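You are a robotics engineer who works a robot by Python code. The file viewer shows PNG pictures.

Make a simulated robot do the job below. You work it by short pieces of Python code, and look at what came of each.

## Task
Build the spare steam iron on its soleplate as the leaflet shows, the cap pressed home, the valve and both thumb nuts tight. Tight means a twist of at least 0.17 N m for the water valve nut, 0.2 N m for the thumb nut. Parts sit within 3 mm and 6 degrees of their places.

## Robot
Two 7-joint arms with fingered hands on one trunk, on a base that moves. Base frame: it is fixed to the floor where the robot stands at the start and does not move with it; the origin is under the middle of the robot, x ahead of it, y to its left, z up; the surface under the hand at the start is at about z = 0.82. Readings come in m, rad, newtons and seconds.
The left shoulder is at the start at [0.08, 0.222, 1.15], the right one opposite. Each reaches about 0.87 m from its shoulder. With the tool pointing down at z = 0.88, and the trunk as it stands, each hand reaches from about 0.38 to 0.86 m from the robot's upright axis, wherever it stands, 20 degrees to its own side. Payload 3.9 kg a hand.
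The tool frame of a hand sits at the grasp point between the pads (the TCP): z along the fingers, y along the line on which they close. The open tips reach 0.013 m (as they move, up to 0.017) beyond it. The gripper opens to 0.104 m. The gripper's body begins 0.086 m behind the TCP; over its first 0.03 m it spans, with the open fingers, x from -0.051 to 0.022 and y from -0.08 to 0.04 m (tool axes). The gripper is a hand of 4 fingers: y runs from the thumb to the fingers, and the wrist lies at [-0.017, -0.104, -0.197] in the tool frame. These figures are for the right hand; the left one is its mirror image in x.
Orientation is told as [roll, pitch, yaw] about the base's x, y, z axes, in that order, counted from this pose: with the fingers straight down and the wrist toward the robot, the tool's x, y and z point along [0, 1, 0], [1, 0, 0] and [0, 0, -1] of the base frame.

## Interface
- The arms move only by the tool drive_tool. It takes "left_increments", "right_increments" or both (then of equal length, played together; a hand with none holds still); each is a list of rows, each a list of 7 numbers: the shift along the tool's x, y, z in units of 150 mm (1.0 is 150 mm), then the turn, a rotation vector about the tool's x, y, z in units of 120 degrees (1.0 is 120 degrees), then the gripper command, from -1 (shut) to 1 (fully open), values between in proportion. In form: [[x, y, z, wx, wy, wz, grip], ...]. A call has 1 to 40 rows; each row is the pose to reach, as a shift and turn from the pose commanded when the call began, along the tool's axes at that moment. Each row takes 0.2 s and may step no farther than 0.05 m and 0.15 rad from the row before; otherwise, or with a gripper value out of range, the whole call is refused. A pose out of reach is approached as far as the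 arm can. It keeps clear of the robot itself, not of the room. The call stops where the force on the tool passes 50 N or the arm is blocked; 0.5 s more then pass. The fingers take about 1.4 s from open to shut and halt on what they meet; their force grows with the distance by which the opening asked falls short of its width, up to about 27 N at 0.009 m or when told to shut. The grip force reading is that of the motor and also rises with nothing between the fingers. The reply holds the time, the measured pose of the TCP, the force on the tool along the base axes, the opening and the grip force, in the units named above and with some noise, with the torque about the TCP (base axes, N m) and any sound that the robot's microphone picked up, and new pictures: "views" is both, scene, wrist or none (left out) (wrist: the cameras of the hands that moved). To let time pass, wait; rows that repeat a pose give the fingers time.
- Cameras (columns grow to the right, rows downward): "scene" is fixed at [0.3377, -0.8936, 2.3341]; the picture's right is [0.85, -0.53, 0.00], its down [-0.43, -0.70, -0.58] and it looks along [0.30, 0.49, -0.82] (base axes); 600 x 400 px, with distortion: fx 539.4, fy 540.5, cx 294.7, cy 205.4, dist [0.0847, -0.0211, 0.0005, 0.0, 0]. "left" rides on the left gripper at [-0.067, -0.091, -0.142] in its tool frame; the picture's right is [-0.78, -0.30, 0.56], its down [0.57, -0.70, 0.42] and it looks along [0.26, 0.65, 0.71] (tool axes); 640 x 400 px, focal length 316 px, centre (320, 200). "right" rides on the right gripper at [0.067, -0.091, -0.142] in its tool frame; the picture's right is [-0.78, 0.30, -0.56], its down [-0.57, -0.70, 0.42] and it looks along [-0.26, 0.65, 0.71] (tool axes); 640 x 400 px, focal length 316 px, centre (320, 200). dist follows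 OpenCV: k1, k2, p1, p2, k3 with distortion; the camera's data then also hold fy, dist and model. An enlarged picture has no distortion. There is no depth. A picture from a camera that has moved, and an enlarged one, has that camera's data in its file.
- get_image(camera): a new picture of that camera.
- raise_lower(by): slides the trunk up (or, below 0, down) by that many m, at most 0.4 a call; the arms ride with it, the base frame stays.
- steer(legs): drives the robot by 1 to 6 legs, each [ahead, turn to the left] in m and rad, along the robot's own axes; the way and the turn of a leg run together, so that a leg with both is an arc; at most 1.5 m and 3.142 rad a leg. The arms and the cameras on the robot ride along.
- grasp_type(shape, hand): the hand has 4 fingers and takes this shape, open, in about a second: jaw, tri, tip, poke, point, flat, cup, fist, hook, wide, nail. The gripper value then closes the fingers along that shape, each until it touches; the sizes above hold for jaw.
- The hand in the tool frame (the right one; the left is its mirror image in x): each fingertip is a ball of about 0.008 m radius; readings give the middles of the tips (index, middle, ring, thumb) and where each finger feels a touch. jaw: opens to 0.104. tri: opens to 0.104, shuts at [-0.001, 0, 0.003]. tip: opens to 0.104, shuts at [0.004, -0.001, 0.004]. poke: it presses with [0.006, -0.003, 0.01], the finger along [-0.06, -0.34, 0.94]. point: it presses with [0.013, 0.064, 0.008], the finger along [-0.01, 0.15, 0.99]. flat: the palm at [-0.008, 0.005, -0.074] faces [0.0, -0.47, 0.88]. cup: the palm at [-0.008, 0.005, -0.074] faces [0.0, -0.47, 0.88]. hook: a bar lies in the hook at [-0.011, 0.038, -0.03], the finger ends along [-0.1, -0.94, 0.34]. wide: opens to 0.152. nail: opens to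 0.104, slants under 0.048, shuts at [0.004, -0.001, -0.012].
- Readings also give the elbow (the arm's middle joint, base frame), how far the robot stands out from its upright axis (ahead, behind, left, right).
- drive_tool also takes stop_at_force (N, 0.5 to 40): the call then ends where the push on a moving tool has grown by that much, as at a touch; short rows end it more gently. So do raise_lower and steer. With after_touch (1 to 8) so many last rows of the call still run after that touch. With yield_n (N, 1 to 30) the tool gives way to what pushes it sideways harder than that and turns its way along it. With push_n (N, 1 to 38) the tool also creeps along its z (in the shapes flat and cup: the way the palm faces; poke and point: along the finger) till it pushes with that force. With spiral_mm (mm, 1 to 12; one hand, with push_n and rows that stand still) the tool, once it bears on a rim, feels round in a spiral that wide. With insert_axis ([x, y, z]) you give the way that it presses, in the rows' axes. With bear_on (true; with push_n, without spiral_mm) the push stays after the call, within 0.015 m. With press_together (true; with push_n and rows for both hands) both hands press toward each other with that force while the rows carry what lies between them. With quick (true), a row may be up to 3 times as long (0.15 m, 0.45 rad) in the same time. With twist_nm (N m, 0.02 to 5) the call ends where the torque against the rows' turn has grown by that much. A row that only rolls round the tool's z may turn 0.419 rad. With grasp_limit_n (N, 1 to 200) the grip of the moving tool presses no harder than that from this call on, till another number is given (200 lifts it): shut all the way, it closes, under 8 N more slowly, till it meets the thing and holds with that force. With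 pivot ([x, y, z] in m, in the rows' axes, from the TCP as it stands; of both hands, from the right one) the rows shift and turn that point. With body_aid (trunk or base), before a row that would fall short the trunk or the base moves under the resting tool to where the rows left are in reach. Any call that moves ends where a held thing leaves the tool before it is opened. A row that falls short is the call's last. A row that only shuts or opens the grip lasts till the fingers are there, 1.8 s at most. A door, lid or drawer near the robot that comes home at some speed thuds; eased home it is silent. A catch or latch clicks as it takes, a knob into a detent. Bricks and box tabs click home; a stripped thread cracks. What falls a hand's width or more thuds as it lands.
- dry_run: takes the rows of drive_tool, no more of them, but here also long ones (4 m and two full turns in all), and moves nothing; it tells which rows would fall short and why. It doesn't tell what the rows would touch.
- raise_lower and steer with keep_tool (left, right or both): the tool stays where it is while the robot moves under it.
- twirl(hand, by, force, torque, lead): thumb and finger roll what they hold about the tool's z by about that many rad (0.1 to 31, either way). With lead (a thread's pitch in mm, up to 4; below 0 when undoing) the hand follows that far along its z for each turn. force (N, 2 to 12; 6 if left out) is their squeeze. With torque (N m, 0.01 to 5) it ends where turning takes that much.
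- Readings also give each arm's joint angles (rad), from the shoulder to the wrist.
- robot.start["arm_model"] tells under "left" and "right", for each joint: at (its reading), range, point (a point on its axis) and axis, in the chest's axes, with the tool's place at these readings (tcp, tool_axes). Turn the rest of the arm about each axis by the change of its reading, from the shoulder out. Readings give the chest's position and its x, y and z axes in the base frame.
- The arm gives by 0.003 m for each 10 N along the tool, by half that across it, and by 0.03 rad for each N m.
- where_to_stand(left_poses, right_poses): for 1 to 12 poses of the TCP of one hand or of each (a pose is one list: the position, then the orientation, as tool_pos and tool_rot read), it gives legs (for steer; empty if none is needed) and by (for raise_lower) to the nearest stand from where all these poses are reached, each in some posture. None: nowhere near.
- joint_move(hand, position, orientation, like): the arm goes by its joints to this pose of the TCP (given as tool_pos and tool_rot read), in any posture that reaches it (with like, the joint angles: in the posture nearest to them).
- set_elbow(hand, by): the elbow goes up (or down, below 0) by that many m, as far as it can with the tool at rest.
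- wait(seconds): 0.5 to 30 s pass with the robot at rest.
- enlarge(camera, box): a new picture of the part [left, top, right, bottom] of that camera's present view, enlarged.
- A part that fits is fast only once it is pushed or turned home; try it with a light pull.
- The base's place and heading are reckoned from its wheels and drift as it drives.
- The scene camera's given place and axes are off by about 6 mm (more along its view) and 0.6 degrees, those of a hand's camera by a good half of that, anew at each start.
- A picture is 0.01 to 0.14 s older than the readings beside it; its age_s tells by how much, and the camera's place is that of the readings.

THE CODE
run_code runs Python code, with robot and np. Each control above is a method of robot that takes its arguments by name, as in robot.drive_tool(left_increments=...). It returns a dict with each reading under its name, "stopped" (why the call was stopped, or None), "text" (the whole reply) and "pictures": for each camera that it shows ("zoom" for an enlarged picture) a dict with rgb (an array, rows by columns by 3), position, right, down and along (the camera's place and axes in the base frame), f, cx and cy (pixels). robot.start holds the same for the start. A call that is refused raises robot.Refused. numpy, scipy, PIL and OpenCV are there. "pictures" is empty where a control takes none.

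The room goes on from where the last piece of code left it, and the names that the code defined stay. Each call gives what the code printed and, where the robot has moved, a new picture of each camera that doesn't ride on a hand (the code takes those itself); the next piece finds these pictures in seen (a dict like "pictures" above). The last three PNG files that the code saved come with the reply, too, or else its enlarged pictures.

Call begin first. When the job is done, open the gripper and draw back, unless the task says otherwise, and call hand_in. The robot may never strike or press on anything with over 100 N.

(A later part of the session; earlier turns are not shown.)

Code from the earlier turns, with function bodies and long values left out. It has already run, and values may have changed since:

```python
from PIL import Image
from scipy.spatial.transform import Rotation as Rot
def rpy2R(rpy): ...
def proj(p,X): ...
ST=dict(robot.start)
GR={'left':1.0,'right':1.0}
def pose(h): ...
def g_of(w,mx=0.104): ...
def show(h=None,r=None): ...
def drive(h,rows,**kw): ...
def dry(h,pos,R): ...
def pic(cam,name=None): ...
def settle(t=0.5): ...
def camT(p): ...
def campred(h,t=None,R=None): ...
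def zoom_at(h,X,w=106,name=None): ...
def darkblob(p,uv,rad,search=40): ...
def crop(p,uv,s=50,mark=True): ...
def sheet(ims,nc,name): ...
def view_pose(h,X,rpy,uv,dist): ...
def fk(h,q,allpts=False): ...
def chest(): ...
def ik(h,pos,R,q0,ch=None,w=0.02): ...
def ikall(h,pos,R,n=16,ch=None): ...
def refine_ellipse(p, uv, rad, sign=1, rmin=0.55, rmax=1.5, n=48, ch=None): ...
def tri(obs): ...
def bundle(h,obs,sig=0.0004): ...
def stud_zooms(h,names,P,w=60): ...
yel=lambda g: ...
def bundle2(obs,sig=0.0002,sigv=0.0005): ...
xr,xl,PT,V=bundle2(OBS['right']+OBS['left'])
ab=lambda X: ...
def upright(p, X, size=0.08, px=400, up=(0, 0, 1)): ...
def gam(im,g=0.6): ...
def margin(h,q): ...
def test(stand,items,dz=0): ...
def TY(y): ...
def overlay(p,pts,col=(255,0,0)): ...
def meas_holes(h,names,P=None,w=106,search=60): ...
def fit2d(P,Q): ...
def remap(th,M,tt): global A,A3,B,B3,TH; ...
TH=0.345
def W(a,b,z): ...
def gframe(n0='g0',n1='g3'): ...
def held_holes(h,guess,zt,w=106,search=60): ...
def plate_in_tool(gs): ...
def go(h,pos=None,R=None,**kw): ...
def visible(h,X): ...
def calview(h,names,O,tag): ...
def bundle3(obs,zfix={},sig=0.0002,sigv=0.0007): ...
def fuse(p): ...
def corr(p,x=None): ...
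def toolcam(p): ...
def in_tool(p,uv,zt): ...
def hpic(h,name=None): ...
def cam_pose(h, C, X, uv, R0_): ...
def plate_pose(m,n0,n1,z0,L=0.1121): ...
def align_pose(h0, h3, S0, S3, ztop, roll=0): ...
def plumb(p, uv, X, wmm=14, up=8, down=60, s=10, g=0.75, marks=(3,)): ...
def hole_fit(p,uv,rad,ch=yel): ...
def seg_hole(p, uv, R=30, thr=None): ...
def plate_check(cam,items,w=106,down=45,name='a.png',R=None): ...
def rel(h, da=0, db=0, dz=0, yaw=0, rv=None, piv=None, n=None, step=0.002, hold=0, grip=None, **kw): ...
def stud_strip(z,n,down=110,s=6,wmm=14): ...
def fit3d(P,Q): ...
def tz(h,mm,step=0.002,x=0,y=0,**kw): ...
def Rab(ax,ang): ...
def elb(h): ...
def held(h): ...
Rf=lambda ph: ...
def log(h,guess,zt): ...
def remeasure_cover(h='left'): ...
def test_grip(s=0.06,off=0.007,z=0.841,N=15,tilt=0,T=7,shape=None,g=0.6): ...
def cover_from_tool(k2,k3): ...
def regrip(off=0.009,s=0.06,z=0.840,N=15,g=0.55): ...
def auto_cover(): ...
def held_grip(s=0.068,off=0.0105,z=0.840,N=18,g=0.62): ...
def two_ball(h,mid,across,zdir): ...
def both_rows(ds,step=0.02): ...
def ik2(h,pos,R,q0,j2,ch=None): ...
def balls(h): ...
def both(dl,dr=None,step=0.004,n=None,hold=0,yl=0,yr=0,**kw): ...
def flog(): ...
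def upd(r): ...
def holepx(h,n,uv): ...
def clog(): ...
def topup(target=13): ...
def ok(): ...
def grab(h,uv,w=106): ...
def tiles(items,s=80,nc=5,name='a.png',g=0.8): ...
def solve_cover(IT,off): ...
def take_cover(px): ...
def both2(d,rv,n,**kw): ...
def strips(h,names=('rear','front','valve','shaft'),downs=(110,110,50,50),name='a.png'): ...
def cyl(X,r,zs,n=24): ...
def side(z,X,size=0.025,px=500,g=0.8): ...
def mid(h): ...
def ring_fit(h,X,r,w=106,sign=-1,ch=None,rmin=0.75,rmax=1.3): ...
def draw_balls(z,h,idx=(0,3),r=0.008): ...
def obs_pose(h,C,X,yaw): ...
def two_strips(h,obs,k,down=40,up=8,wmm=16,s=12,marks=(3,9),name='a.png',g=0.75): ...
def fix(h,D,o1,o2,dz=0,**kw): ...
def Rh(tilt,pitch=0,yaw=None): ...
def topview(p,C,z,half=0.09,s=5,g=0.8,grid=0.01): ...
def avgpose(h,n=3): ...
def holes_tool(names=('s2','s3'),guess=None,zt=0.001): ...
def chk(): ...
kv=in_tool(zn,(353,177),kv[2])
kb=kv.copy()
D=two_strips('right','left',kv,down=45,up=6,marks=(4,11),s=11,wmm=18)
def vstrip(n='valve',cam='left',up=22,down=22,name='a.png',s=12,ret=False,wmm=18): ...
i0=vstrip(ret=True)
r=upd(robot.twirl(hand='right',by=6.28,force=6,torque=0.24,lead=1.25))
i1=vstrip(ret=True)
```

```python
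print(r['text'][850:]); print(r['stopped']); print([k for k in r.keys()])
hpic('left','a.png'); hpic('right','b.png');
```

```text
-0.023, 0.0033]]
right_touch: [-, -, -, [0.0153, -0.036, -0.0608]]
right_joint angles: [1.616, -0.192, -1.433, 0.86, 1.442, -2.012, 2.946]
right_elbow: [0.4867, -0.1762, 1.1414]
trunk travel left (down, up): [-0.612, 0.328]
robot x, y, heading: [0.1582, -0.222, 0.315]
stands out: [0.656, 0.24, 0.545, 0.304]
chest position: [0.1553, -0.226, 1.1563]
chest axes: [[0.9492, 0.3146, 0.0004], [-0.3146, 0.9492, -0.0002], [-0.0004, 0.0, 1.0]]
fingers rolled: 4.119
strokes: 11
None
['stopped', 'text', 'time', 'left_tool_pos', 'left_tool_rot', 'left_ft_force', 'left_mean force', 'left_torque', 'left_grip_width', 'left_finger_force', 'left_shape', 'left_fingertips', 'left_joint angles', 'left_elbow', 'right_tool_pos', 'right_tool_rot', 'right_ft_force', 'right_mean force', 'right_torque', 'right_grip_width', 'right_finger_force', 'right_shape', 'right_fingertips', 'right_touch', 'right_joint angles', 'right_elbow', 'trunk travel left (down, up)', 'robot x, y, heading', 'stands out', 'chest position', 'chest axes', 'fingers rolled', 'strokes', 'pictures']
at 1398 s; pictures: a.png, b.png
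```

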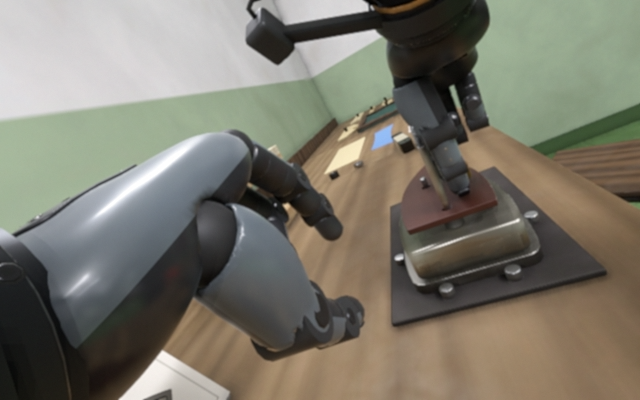

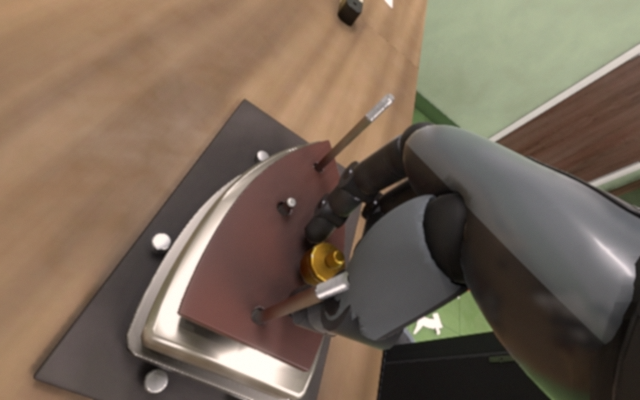

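```python
piv=np.array([0.004,-0.001,0])
rel('right',0,0,0,yaw=0.2,piv=piv); print(ST.get('right_touch'),ST['right_ft_force'])
drive('right',[[0,0,0,0,0,0,g_of(0.036)]]*3); print(ST.get('right_touch'),ST['right_ft_force'])
t,R=pose('right'); y=ST['right_tool_rot'][2]
Rn=rpy2R(TY(-0.1)); tg=np.r_[(PT['valve']-Rn@piv)[:2],0.897]
rel('right',0,0,1,yaw=(TH-0.1-y),piv=piv,stop_at_force=4); settle(); show('right'); print(ST.get('right_touch'),ST['right_joint angles'],ab(pose('right')[0]+pose('right')[1]@piv-PT['valve']))
i1=vstrip(ret=True); sheet([i0,i1],2,'a.png')
```

```text
None [0.5, 0.1, -0.2]
None [0.4, 0.5, 0.3]
right t 1406.8 pos [0.5993 0.0746 0.8947] rot [0.026 0.002 0.255] F [-0.6, -0.9, -0.4] T [0.03, 0.0, 0.01] w 0.0349 gf 0.2 | stopped: None
None [1.751, 0.377, -1.761, 1.799, 0.998, -1.264, 2.054] [0.0044 0.0012]
at 1407 s; pictures: scene, a.png
```

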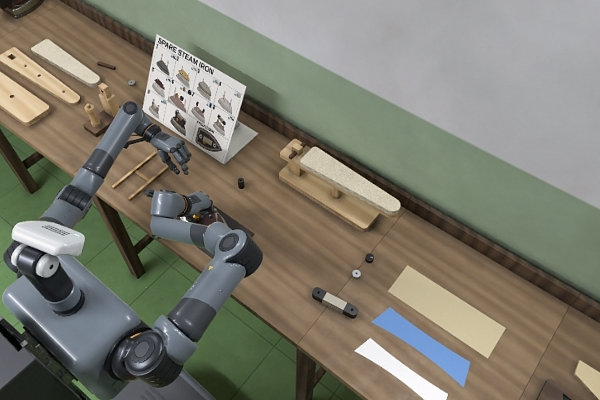

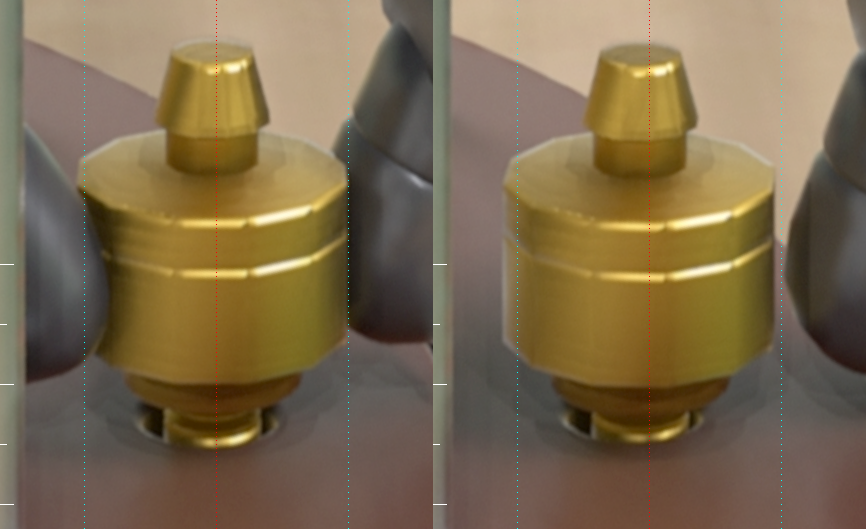

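```python
Rv=rpy2R(TY(0.0)); t=avgpose('right',2); R=pose('right')[1]
w=Rot.from_matrix(Rv@R.T).as_rotvec()
VAX=np.array([0.5954,0.0723,0])+rpy2R([-0.001,-0.021,0.354])@np.array([0.004,0.0,0]); VAX[2]=0; print(ab(VAX-PT['valve']))
d=ab(VAX-(t+R@piv))*1000; print(d)
rel('right',d[0],d[1],(0.897-t[2])*1000,rv=w,piv=piv); settle(); show('right')
drive('right',[[0,0,0,0,0,0,-1]]*3,grasp_limit_n=6); settle(); print(ST['right_fingertips'],ST.get('right_touch'),ST['right_mean force'])
i0=vstrip(ret=True)
r=upd(robot.twirl(hand='right',by=3.14,force=8,lead=1.25)); print(r['text'][r['text'].find('right_tool_pos'):]); GR['right']=g_of(ST['right_grip_width'])
i1=vstrip(ret=True); sheet([i0,i1],2,'a.png')
```

```text
[0.0005 0.0003]
[-3.8451 -0.9883]
right t 1409.3 pos [0.5981 0.0731 0.8984] rot [ 0.005 -0.004  0.351] F [-0.5, -0.4, -0.1] T [0.01, 0.04, 0.0] w 0.0349 gf 0.0 | stopped: None
[[0.0078, 0.0135, 0.0036], [-0.0105, -0.0032, -0.0573], [-0.0297, -0.0052, -0.064], [0.0006, -0.0202, 0.0024]] [[0.0083, 0.0079, 0.0031], None, None, [0.0007, -0.0141, 0.0017]] [0.38, -0.96, 0.08]
right_tool_pos: [0.5954, 0.0767, 0.8956]
right_tool_rot: [0.004, 0.003, -0.692]
right_ft_force: [0.1, 0.6, -1.0]
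right_mean force: [0.27, 0.28, -0.07]
right_torque: [-0.01, 0.03, -0.02]
right_grip_width: 0.0252
right_finger_force: 0.0
right_shape: tip
right_fingertips: [[0.0082, 0.0193, 0.0037], [-0.0114, -0.0028, -0.0459], [-0.0293, -0.0071, -0.0542], [-0.0003, -0.0218, 0.0031]]
right_joint angles: [1.508, 0.0, -1.426, 1.29, 1.115, -1.955, 2.552]
right_elbow: [0.5314, -0.2181, 1.128]
trunk travel left (down, up): [-0.609, 0.331]
robot x, y, heading: [0.1582, -0.222, 0.315]
stands out: [0.657, 0.24, 0.545, 0.298]
chest position: [0.1548, -0.2254, 1.1574]
chest axes: [[0.9493, 0.3143, -0.0002], [-0.3143, 0.9493, -0.0002], [0.0001, 0.0003, 1.0]]
fingers rolled: 3.142
strokes: 3
at 1434 s; pictures: scene, a.png
```

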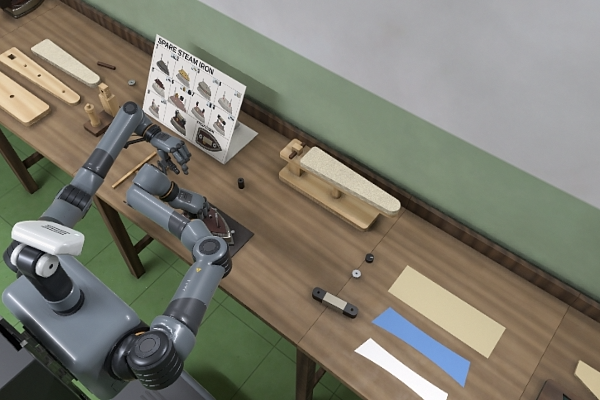

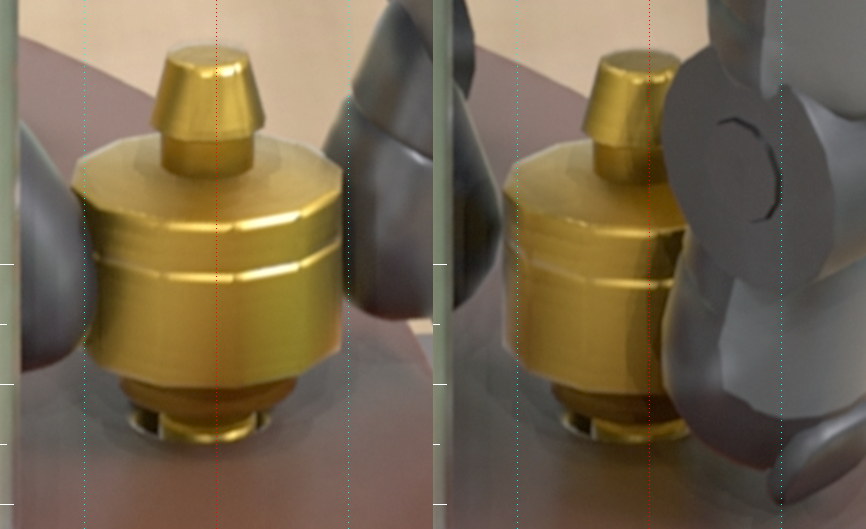

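```python
def yawb(h): return ST[h+'_tool_rot'][2]-TH
def torq(h,n=4):
    T=[];F=[]
    for i in range(n): settle(); T.append(ST[h+'_torque']); F.append(ST[h+'_mean force'])
    return np.mean(T,0),np.mean(F,0)
def recentre(h,AX,piv,psi,z,**kw):
    # turn about the pinch's axis to bench yaw psi, ending upright with that axis on AX
    t,R=pose(h); Rt=rpy2R(TY(psi)); w=Rot.from_matrix(Rt@R.T).as_rotvec(); d=ab(AX-(t+R@piv))*1000
    return rel(h,d[0],d[1],(z-t[2])*1000,rv=w,piv=piv,n=max(2,int(np.ceil(np.linalg.norm(w)/0.12))),**kw)
def stroke(h,AX,piv,psi0,ang,z,lead,wopen,gl=10,tw=0.12,rowang=0.1,verbose=True):
    drive(h,[[0,0,0,0,0,0,g_of(wopen)]]*2)
    r=recentre(h,AX,piv,psi0,z)
    drive(h,[[0,0,0,0,0,0,-1]]*2,grasp_limit_n=gl); y0=yawb(h); tc=ST.get(h+'_touch'); F0=ST[h+'_ft_force']
    r=rel(h,0,0,-lead*ang/2/np.pi,yaw=-ang,piv=piv,n=int(np.ceil(ang/rowang)),twist_nm=tw)
    if verbose: print('t',ST['time'],'turned',round(y0-yawb(h),3),'w',ST[h+'_grip_width'],'F0',F0,'F',ST[h+'_ft_force'],'T',ST[h+'_torque'],'z',pose(h)[0][2],'mid',np.round(mid(h),4),'stop' if r['stopped'] else '')
    return r,y0-yawb(h)
piv=np.array([0.004,-0.0015,0]); zc=0.8962
for i in range(4):
    r,a_=stroke('right',VAX,piv,0.12,1.0,zc,1.25,0.033); zc-=a_*1.25e-3/2/np.pi
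    if r['stopped']: break
print(ST['right_joint angles'])
i1=vstrip(ret=True); sheet([i0,i1],2,'a.png')
```

```text
t 1441.6 turned 0.996 w 0.0159 F0 [-0.9, -0.3, -1.0] F [-2.0, 0.6, 0.8] T [0.03, -0.03, 0.02] z 0.8953 mid [ 0.0033 -0.0017  0.0036] 
t 1450.2 turned 0.999 w 0.0174 F0 [-2.3, -0.4, 0.5] F [-0.3, 1.2, -1.1] T [0.01, 0.0, 0.0] z 0.896 mid [ 0.0036 -0.0022  0.0034] 
t 1458.1 turned 1.002 w 0.015 F0 [1.0, 0.7, 0.2] F [-2.4, -0.2, 0.2] T [-0.01, -0.05, 0.01] z 0.8947 mid [ 0.0034 -0.0038  0.0032] 
t 1465.9 turned 0.994 w 0.0183 F0 [-1.8, 0.1, -0.5] F [-1.4, 1.7, 0.1] T [0.03, -0.05, 0.03] z 0.8934 mid [ 0.0035 -0.0013  0.003 ] 
[1.628, 0.094, -1.569, 1.443, 1.225, -1.792, 2.519]
at 1466 s; pictures: scene, a.png
```

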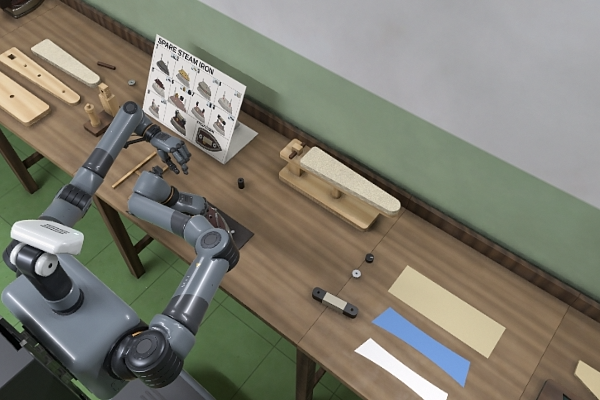

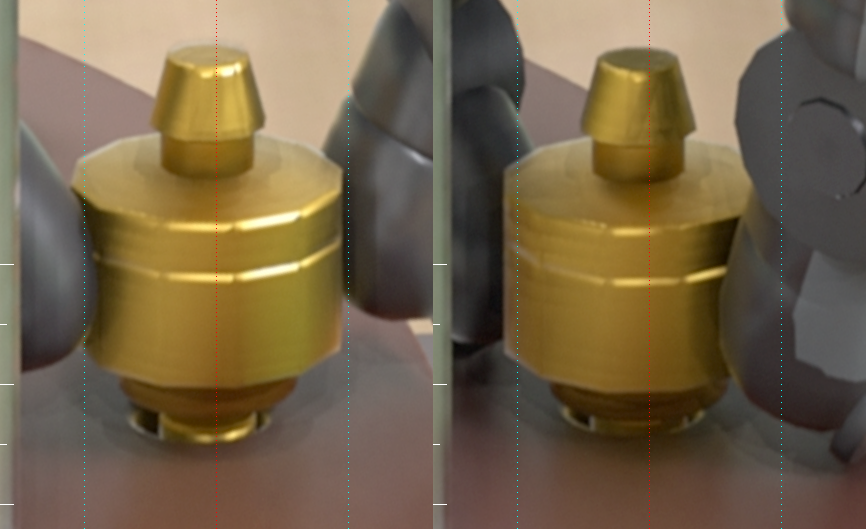

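```python
for i in range(12):
    r,a_=stroke('right',VAX,piv,0.12,1.0,zc,1.25,0.033,gl=12,tw=0.12); zc-=a_*1.25e-3/2/np.pi
    if r['stopped']: break
print(torq('right'))
i1=vstrip(ret=True); sheet([i0,i1],2,'a.png')
```

```text
t 1474.3 turned 1.0 w 0.0166 F0 [-1.3, 1.2, 0.9] F [-1.3, 0.2, -0.6] T [-0.06, -0.02, 0.01] z 0.8962 mid [ 0.0035 -0.0029  0.0038] 
t 1482.3 turned 0.999 w 0.0166 F0 [0.3, 0.5, 0.4] F [1.6, 1.9, 0.8] T [0.0, -0.02, 0.03] z 0.8947 mid [ 0.0036 -0.0018  0.0034] 
t 1490.4 turned 1.0 w 0.017 F0 [0.8, 0.3, 0.3] F [-0.5, 0.3, 0.0] T [-0.05, -0.02, 0.02] z 0.8949 mid [ 0.0034 -0.0026  0.0033] 
t 1499.2 turned 1.004 w 0.0108 F0 [0.8, 0.5, 0.6] F [2.8, 1.1, 3.5] T [0.0, -0.22, 0.04] z 0.8947 mid [ 0.0014 -0.0037  0.0044] 
t 1507.0 turned 0.999 w 0.0164 F0 [0.1, 0.7, -0.2] F [-1.4, 1.9, 1.5] T [0.0, 0.02, 0.02] z 0.8933 mid [ 0.0024 -0.0017  0.002 ] 
STOPPED: stopped in row 2 (right hand): the held thing left the tool; the commanded pose is now the measured one
t 1513.1 turned 0.802 w 0.017 F0 [1.0, -0.3, 3.7] F [1.4, 1.2, 0.3] T [-0.01, -0.04, 0.07] z 0.8932 mid [ 0.0038 -0.0029  0.0038] 
t 1522.6 turned 0.997 w 0.0153 F0 [0.3, 0.9, 1.8] F [0.4, 2.0, 3.0] T [0.02, -0.04, 0.06] z 0.8946 mid [ 0.0035 -0.003   0.0037] 
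STOPPED: stopped in row 5 (right hand): the held thing left the tool; the commanded pose is now the measured one
t 1529.4 turned 0.997 w 0.0176 F0 [1.7, 0.3, 1.4] F [-1.4, 0.6, 0.1] T [0.02, -0.01, 0.03] z 0.8935 mid [ 0.0034 -0.0037  0.0038] 
t 1538.6 turned 0.995 w 0.0162 F0 [1.5, 1.0, 0.7] F [2.3, 0.4, 0.8] T [0.0, -0.01, 0.04] z 0.894 mid [ 0.0032 -0.0032  0.0026] 
t 1546.8 turned 0.997 w 0.0169 F0 [0.2, 0.3, 2.7] F [0.5, 1.7, 3.0] T [0.04, -0.07, 0.03] z 0.8936 mid [ 0.0038 -0.003   0.0038] 
t 1555.2 turned 1.002 w 0.016 F0 [1.2, 0.3, 3.0] F [-3.2, -2.2, 1.6] T [0.01, -0.07, 0.06] z 0.8943 mid [ 0.0023 -0.0037  0.003 ] 
t 1564.4 turned 1.001 w 0.0171 F0 [-0.7, 1.0, 3.9] F [-0.1, 0.6, 4.6] T [0.03, -0.13, 0.11] z 0.8931 mid [ 0.004  -0.0037  0.0038] 
(array([ 0.0475, -0.135 ,  0.0875]), array([-0.8925, -0.4275,  5.375 ]))
at 1566 s; pictures: scene, a.png
```

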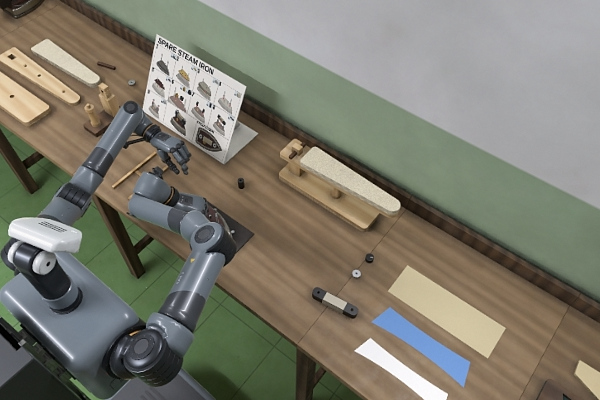

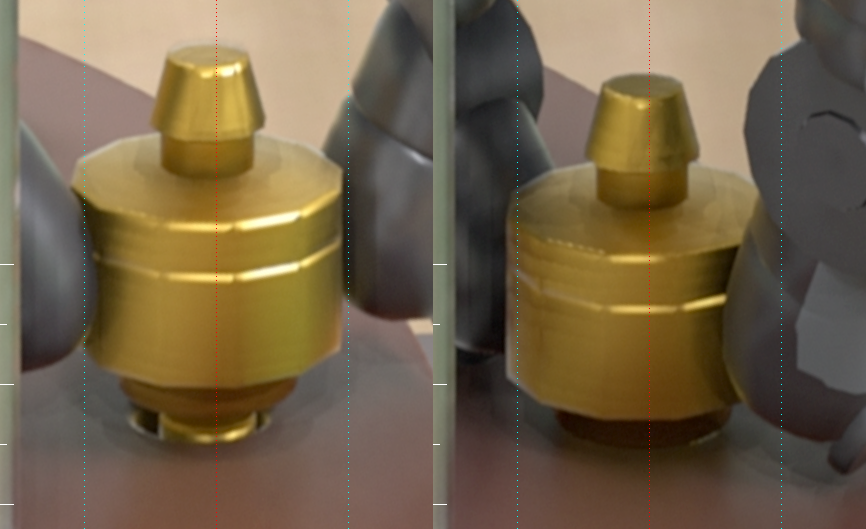

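```python
print(ST['right_fingertips'],ST.get('right_touch')); show('right')
t,R=pose('right'); za=zoom_at('left',t+[0,0,0.02],w=170,name='a.png'); zb=zoom_at('right',t,w=260,name='b.png')
```

```text
[[0.0085, 0.012, 0.0044], [-0.0116, -0.0013, -0.0574], [-0.0297, -0.0057, -0.0631], [0.0001, -0.0189, 0.0019]] [[0.0086, 0.0086, 0.0062], None, None, [0.0015, -0.0131, 0.0018]]
right t 1566.5 pos [0.5933 0.069  0.893 ] rot [ 0.01  -0.007 -0.522] F [-0.8, -0.2, 5.1] T [0.03, -0.13, 0.04] w 0.0174 gf 12.1 | stopped: None
at 1566 s; pictures: a.png, b.png
```

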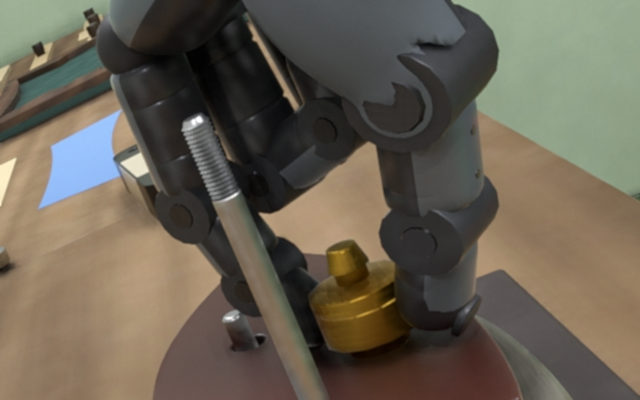

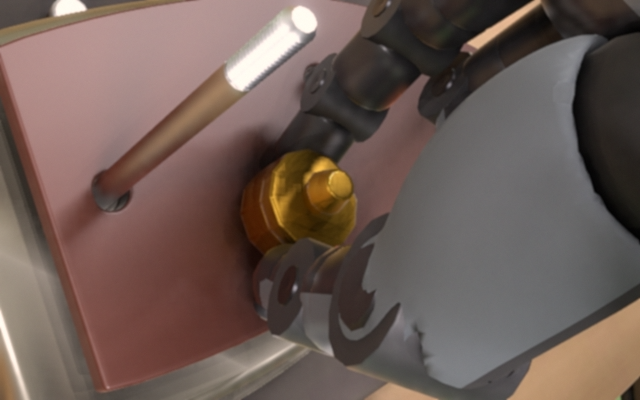

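```python
drive('right',[[0,0,0,0,0,0,g_of(0.033)]]*2); rel('right',0,0,3)
VAX=VAX+W(-0.001,0,0)
recentre('right',VAX,piv,0.12,0.8958); T0,F0=torq('right',6); print('free',T0,F0,pose('right')[0])
drive('right',[[0,0,0,0,0,0,-1]]*2,grasp_limit_n=20); T1,F1=torq('right',4); print('grip',T1,F1,ST['right_fingertips'],ST.get('right_touch')); y0=yawb('right')
r=rel('right',0,0,0,yaw=-0.8,piv=piv,n=27,twist_nm=0.2); print(y0-yawb('right')); show('right')
T2,F2=torq('right',5); print('end',T2,F2,ST['right_fingertips'],ST.get('right_touch'),ST.get('heard'))
zb=zoom_at('right',pose('right')[0],w=200,name='b.png')
```

```text
free [ 0.0133 -0.0067  0.01  ] [-0.1367  0.0283  0.4933] [0.5968 0.0734 0.8955]
grip [ 0.045  -0.0525  0.02  ] [-0.695  1.43   0.055] [[0.0082, 0.0126, 0.0038], [-0.011, -0.0022, -0.0582], [-0.0297, -0.006, -0.064], [-0.0017, -0.0172, 0.0023]] [[0.0076, 0.0096, 0.0039], None, None, [-0.0008, -0.0116, 0.0006]]
0.7949999999999999
right t 1584.8 pos [0.5929 0.0722 0.894 ] rot [-0.002 -0.008 -0.319] F [0.0, -0.4, -1.9] T [-0.01, -0.09, 0.03] w 0.0138 gf 20.0 | stopped: None
end [-0.026 -0.068  0.042] [-1.068 -0.904 -2.384] [[0.0082, 0.0126, 0.0038], [-0.011, -0.0022, -0.0582], [-0.0297, -0.006, -0.064], [0.0, -0.0175, 0.003]] [[0.0068, 0.0088, 0.0038], None, None, [0.0017, -0.0116, 0.002]] thud, thud, thud, thud
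at 1587 s; pictures: scene, b.png
```

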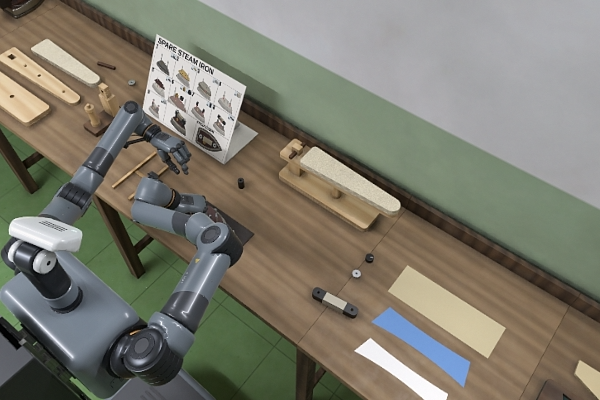

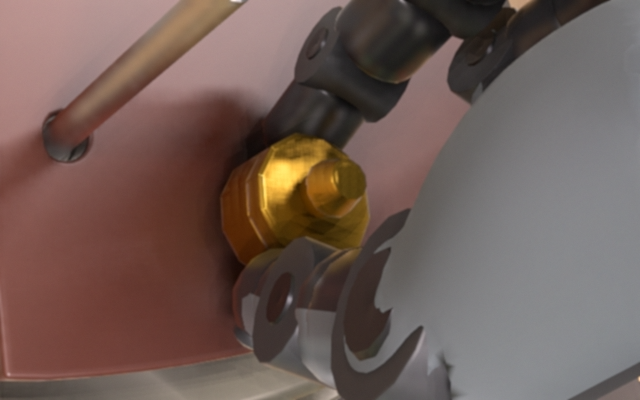

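```python
ST.pop('heard',None)
ims=[vstrip(ret=True)]
for i in range(4):
    r,a_=stroke('right',VAX,piv,0.12,0.8,0.8958,1.25,0.033,gl=20,tw=0.2,rowang=0.03)
    T2,F2=torq('right',3); print('   mean',T2,F2,ST.get('heard'))
    if r['stopped']: break
ims.append(vstrip(ret=True)); sheet(ims,2,'a.png')
```

```text
t 1600.4 turned 0.79 w 0.0174 F0 [-0.8, 2.1, 0.5] F [3.0, 0.2, 1.1] T [0.07, -0.13, 0.1] z 0.8938 mid [ 0.0041 -0.0018  0.0022] 
   mean [ 0.03   -0.1433  0.0933] [2.87   1.3433 0.8667] None
t 1616.6 turned 0.791 w 0.015 F0 [0.9, 0.6, 0.9] F [-2.2, -3.4, 0.4] T [0.04, -0.19, 0.1] z 0.8944 mid [ 0.0034 -0.0032  0.0032] 
   mean [ 0.0667 -0.2167  0.1433] [-1.6767 -3.2     0.56  ] None
t 1632.1 turned 0.793 w 0.0161 F0 [2.7, 3.3, 3.2] F [1.6, 2.0, 4.0] T [0.1, -0.2, 0.17] z 0.8945 mid [ 0.0036 -0.0022  0.0032] 
   mean [ 0.0833 -0.2333  0.1733] [1.7567 2.66   4.2367] None
STOPPED: stopped in row 24 (right hand): the torque grew by the amount asked; the commanded pose is now the measured one
t 1646.8 turned 0.677 w 0.0182 F0 [0.2, 1.4, 3.8] F [-0.3, -0.3, 0.5] T [-0.01, -0.08, 0.15] z 0.8937 mid [ 0.0044 -0.002   0.002 ] stop
   mean [ 0.0467 -0.1167  0.1233] [-0.83   -0.02    0.4033] None
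at 1648 s; pictures: scene, a.png
```

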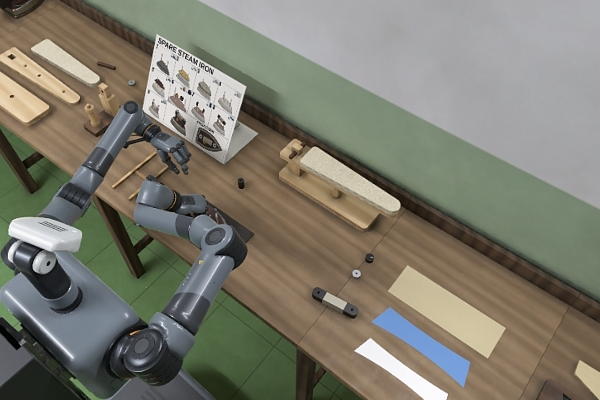

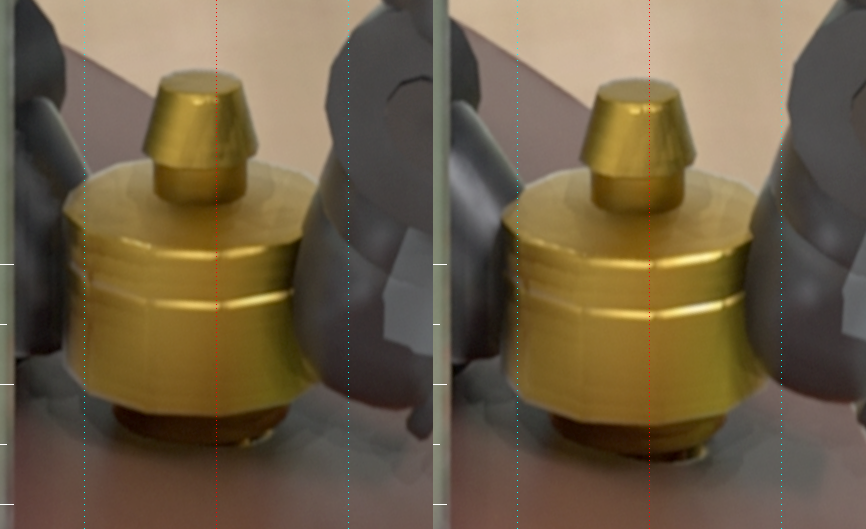

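```python
drive('right',[[0,0,0,0,0,0,g_of(0.033)]]*2); rel('right',0,0,3); recentre('right',VAX,piv,0.0,0.905); settle()
ia=vstrip(ret=True,wmm=30); 
sheet([ia,vstrip('rear',ret=True,up=-60+68,down=100,s=5,wmm=45)],2,'a.png')
zb=zoom_at('right',PT['valve'],w=130,name='b.png')
```

```text
at 1653 s; pictures: scene, a.png, b.png
```

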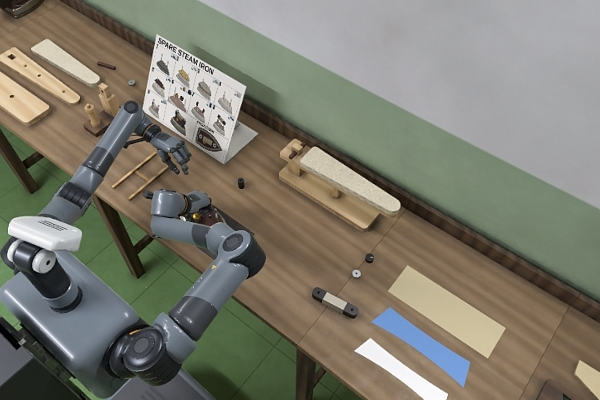

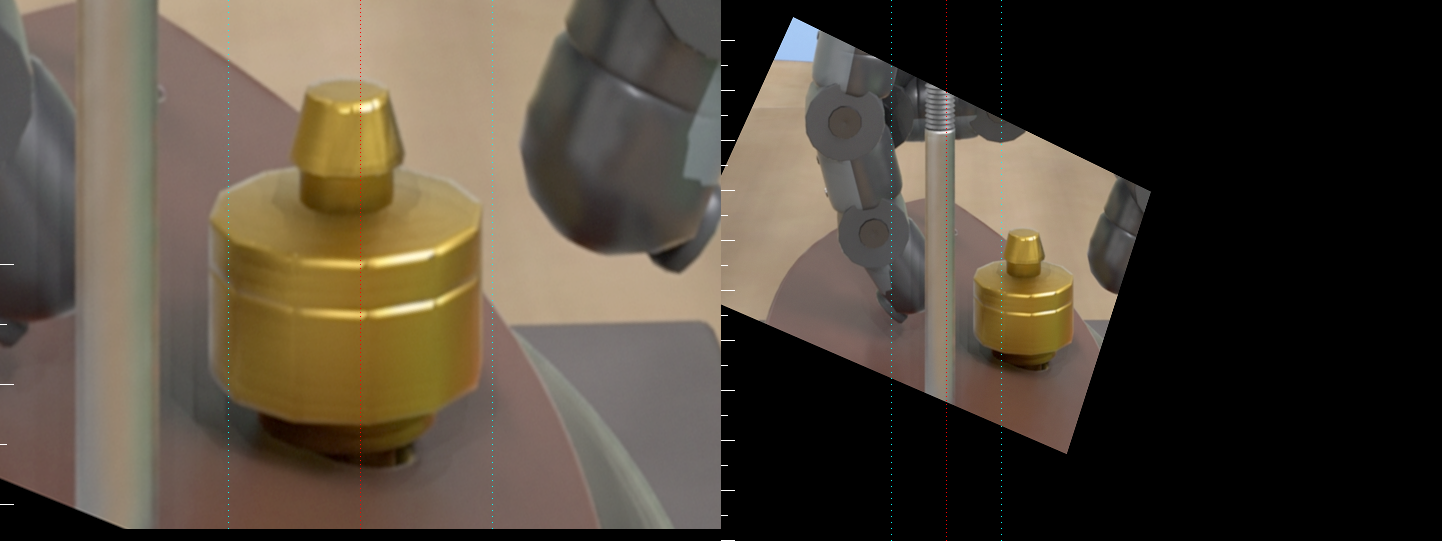

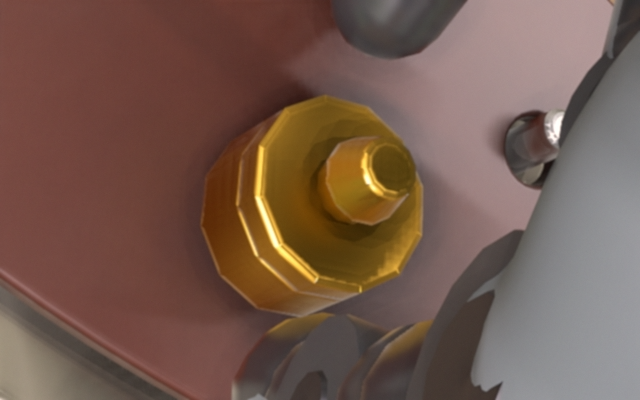

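```python
rel('right',0,0,95,step=0.008,stop_at_force=4); settle()
z=zoom_at('left',PT['rear']-[0,0,0.085],w=210); u=upright(z,PT['rear']-[0,0,0.085],size=0.075,px=900); Image.fromarray(gam(u['rgb'],0.8)).save('a.png')
p=hpic('right','b.png')
```

```text
at 1658 s; pictures: scene, a.png, b.png
```

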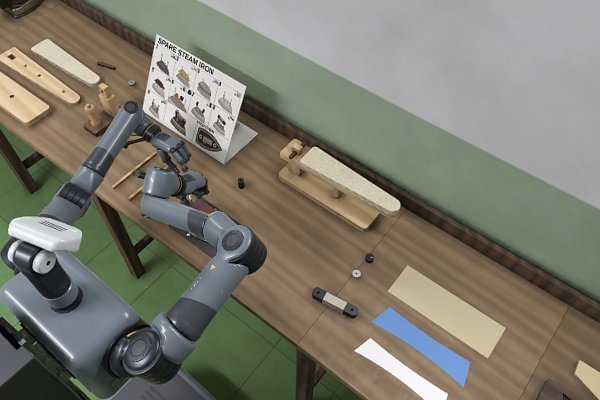

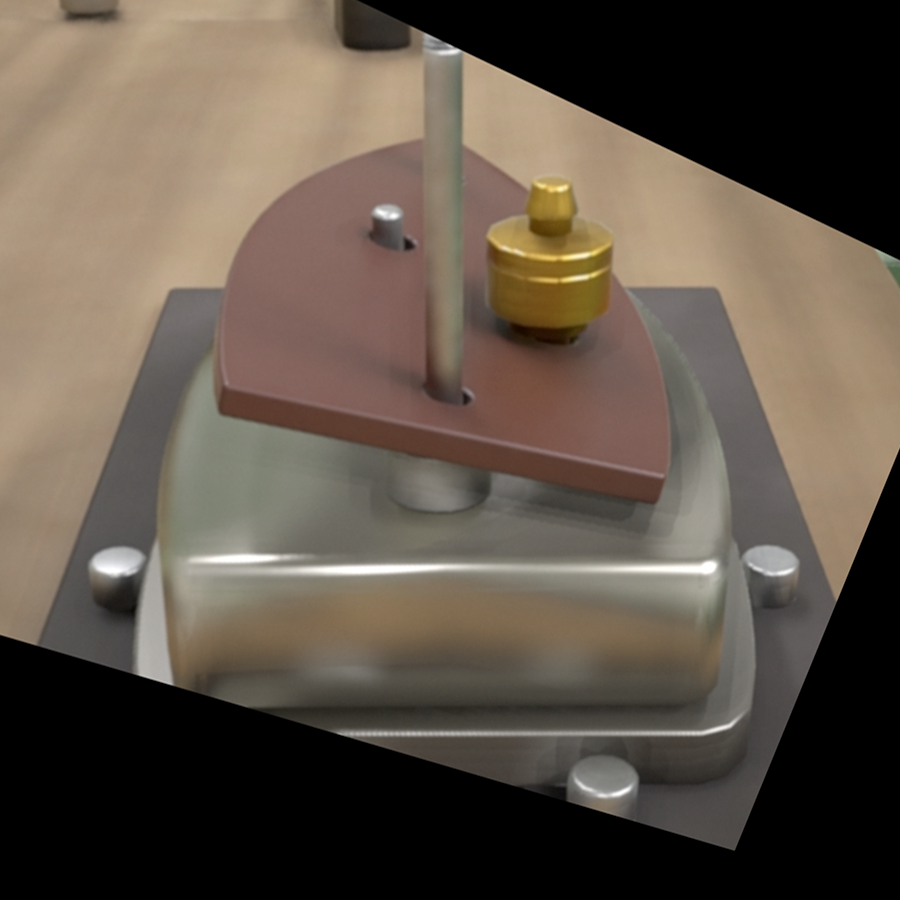

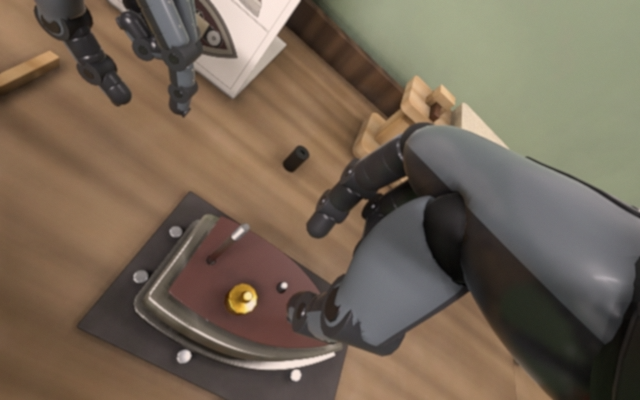

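```python
settle()
z=zoom_at('left',PT['rear']+W(-0.01,-0.02,-0.045),w=170); q=corr(z)
a1=plumb(z,proj(q,PT['rear']),PT['rear'],down=100,up=6,s=8,wmm=14)[0]
Xv=np.r_[PT['valve'][:2],PT['rear'][2]]
a2=plumb(z,proj(q,Xv),Xv,down=100,up=6,s=8,wmm=16,marks=(7.25,))[0]
z2=zoom_at('left',PT['valve']-[0,0,0.008],w=60); 
sheet([a1,a2],2,'a.png'); Image.fromarray(gam(upright(z2,PT['valve']-[0,0,0.008],size=0.02,px=700)['rgb'],0.6)).save('b.png')
```

```text
at 1658 s; pictures: scene, a.png, b.png
```

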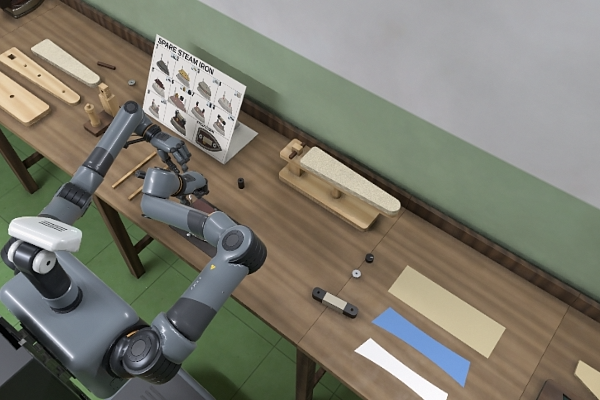

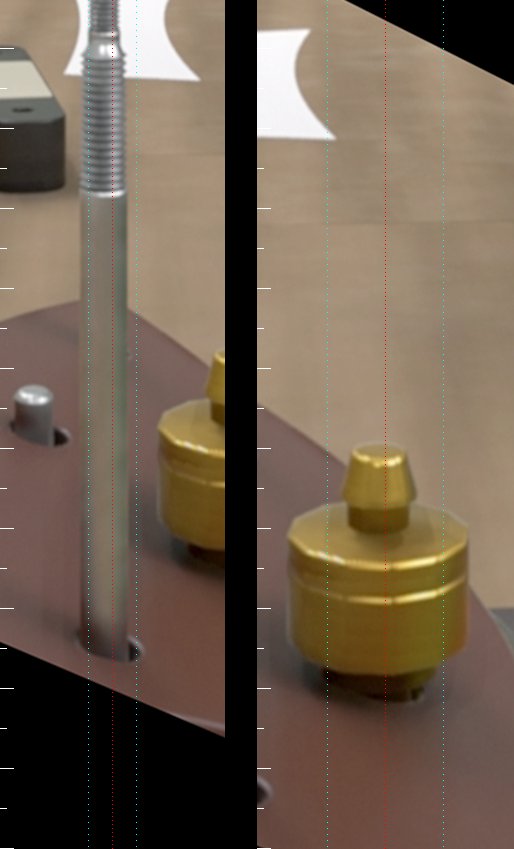

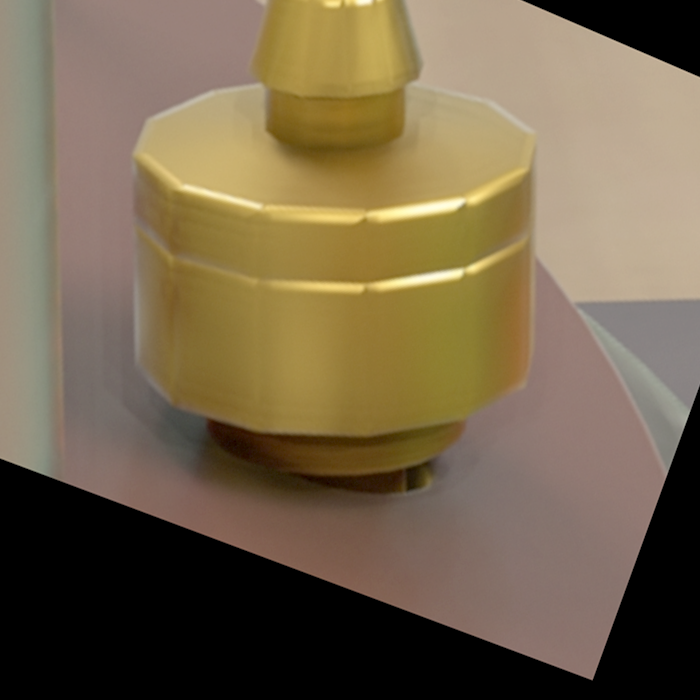

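```python
PITCH=-0.08
def recentre(h,AX,piv,psi,z,**kw):
    t,R=pose(h); Rt=rpy2R(TY(psi))@Rot.from_rotvec([PITCH,0,0]).as_matrix(); w=Rot.from_matrix(Rt@R.T).as_rotvec(); d=ab(AX-(t+R@piv))*1000
    return rel(h,d[0],d[1],(z-t[2])*1000,rv=w,piv=piv,n=max(2,int(np.ceil(np.linalg.norm(w)/0.12)),int(abs(z-t[2])/0.006)),**kw)
def rearview(px=500):
    z=zoom_at('left',PT['rear']-[0,0,0.078],w=150); return gam(upright(z,PT['rear']-[0,0,0.078],size=0.045,px=px)['rgb'],0.8)
def turn_log(h,piv,ang,n,lead=0,tw=None,rowang=0.03):
    y0=yawb(h)
    for i in range(n):
        r=rel(h,0,0,-lead*ang/n/2/np.pi,yaw=-ang/n,piv=piv,n=int(np.ceil(abs(ang/n)/rowang)),**({'twist_nm':tw} if tw else {})); T,F=torq(h,2)
        print('  turned',round(y0-yawb(h),2),'T',np.round(T,3),'F',np.round(F,1),'z',pose(h)[0][2],'w',ST[h+'_grip_width'])
        if r['stopped']: break
    return r
piv=np.array([0.004,-0.0025,0.003])
recentre('right',VAX,piv,0.0,0.92,stop_at_force=3); recentre('right',VAX,piv,-0.65,0.905,stop_at_force=3); recentre('right',VAX,piv,-0.65,0.8962,stop_at_force=3)
drive('right',[[0,0,0,0,0,0,-1]]*2,grasp_limit_n=20); print(torq('right',2),ST['right_fingertips'],ST.get('right_touch'))
ims=[rearview()]
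turn_log('right',piv,-0.78,3,lead=1.25); ims.append(rearview()); sheet(ims,2,'a.png')
```

```text
(array([0.005, 0.01 , 0.02 ]), array([ 0.44, -0.65, -0.17])) [[0.0079, 0.0131, 0.0047], [-0.0108, -0.0035, -0.057], [-0.03, -0.0058, -0.0644], [-0.0013, -0.0183, 0.0028]] [[0.007, 0.0082, 0.003], None, None, [0.0021, -0.0128, 0.0034]]
  turned -0.26 T [-0.01   0.005 -0.015] F [-0.6 -0.5  0.2] z 0.8963 w 0.0203
  turned -0.52 T [-0.025 -0.015 -0.015] F [-1.3 -0.3  0.1] z 0.8963 w 0.0205
  turned -0.77 T [-0.015  0.02  -0.015] F [-0.7 -0.6 -0.5] z 0.8972 w 0.0206
at 1678 s; pictures: scene, a.png
```

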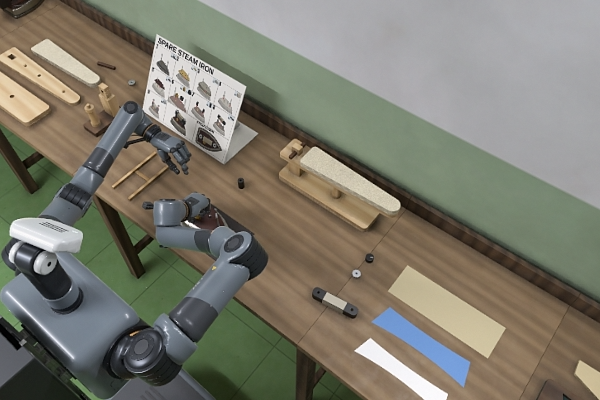

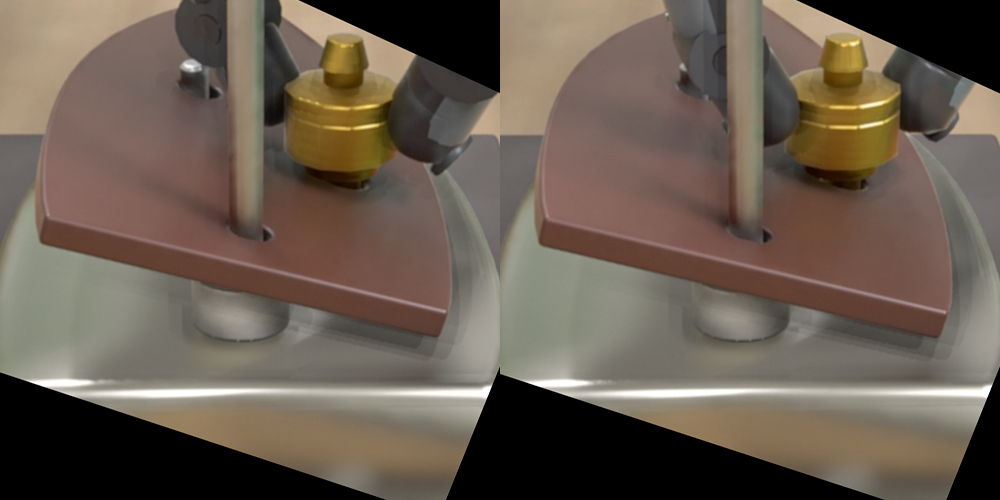

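```python
ims=[]
for i in range(4):
    drive('right',[[0,0,0,0,0,0,g_of(0.033)]]*2); recentre('right',VAX,piv,-0.70,0.8968)
    drive('right',[[0,0,0,0,0,0,-1]]*2,grasp_limit_n=12)
    turn_log('right',piv,-0.82,1,lead=1.25,rowang=0.06); ims.append(rearview())
sheet(ims,2,'a.png')
```

```text
turned -0.82 T [ 0.02  -0.04   0.005] F [ 1.7 -1.2  0.8] z 0.897 w 0.0178
  turned -0.82 T [ 0.025  0.005 -0.02 ] F [1.  0.6 0.7] z 0.8968 w 0.0178
  turned -0.82 T [ 0.015 -0.045 -0.045] F [2.  0.4 1.1] z 0.8983 w 0.017
  turned -0.82 T [ 0.015  0.    -0.005] F [ 0.7  0.1 -0.1] z 0.8964 w 0.0169
at 1720 s; pictures: scene, a.png
```

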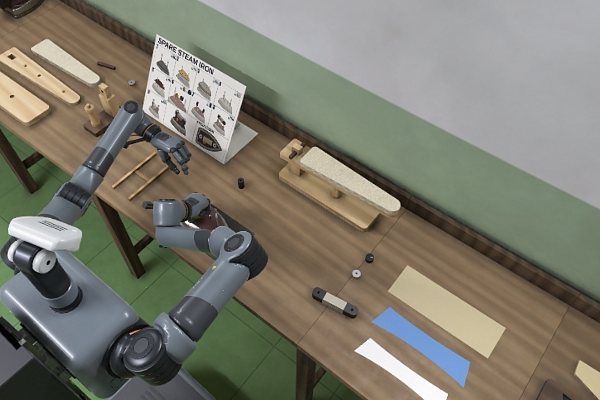

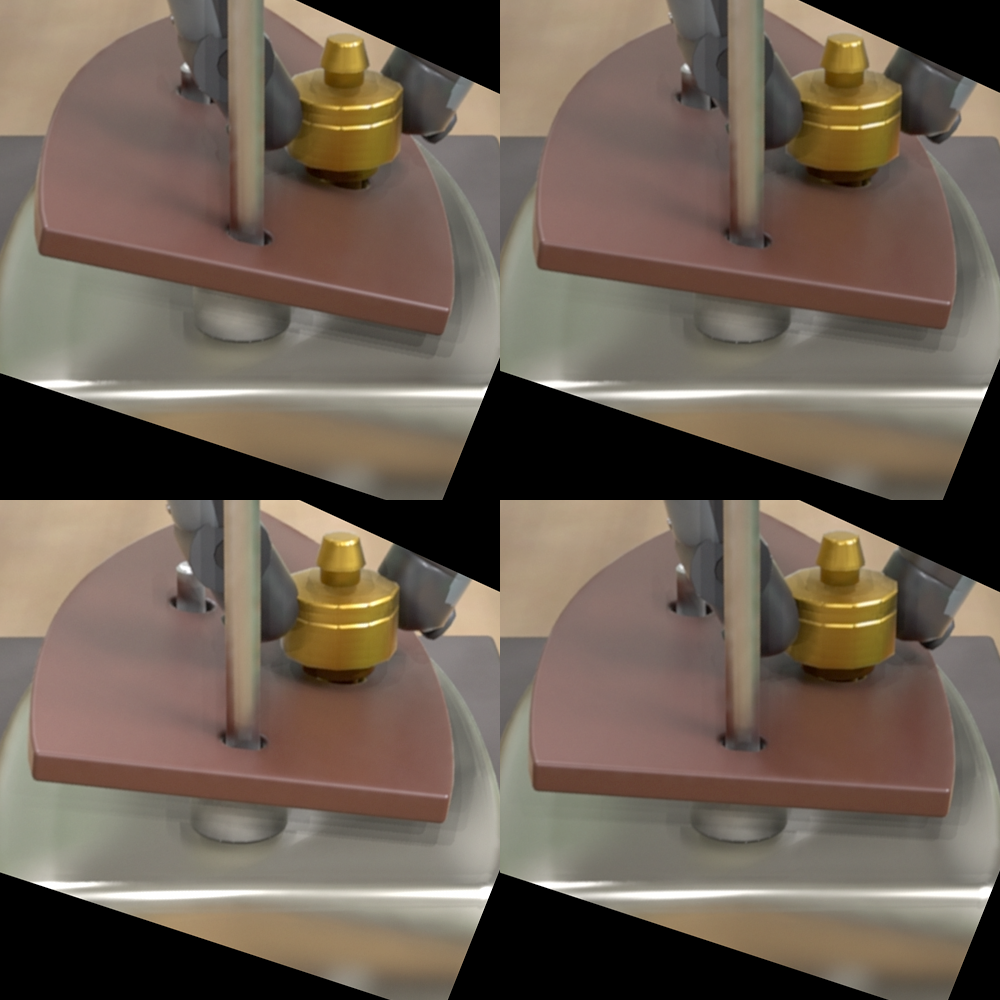

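```python
ims=[]
for i in range(2):
    drive('right',[[0,0,0,0,0,0,g_of(0.033)]]*2); recentre('right',VAX,piv,-0.70,0.8968)
    drive('right',[[0,0,0,0,0,0,-1]]*2,grasp_limit_n=12)
    turn_log('right',piv,-0.82,1,lead=1.25,rowang=0.06); ims.append(rearview())
drive('right',[[0,0,0,0,0,0,g_of(0.033)]]*2); recentre('right',VAX,piv,0.0,0.90); rel('right',0,0,100,step=0.008,stop_at_force=4); settle(); ims.append(rearview())
sheet(ims,3,'a.png')
for yaw in [0,-0.3,0.3]: print(yaw,dry('right',np.r_[PT['cap'][:2],0.83],TY(yaw))[:160])
```

```text
turned -0.82 T [-0.025 -0.005 -0.005] F [ 1.2 -1.9 -0.1] z 0.8963 w 0.0142
  turned -0.81 T [-0.06  -0.005 -0.015] F [ 1.5 -3.2  0.1] z 0.8956 w 0.0174
0 every row is in reach
right fingertips at the last pose, as now bent (base frame): [[1.017, -0.298, 0.828], [0.998, -0.326, 0.878], [1.002, -0.345, 0.886], [0.9
-0.3 every row is in reach
right fingertips at the last pose, as now bent (base frame): [[1.021, -0.305, 0.828], [0.995, -0.326, 0.878], [0.993, -0.345, 0.886], [0.9
0.3 every row is in reach
right fingertips at the last pose, as now bent (base frame): [[1.011, -0.294, 0.828], [1.002, -0.326, 0.878], [1.011, -0.343, 0.886], [0.9
at 1746 s; pictures: scene, a.png
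```

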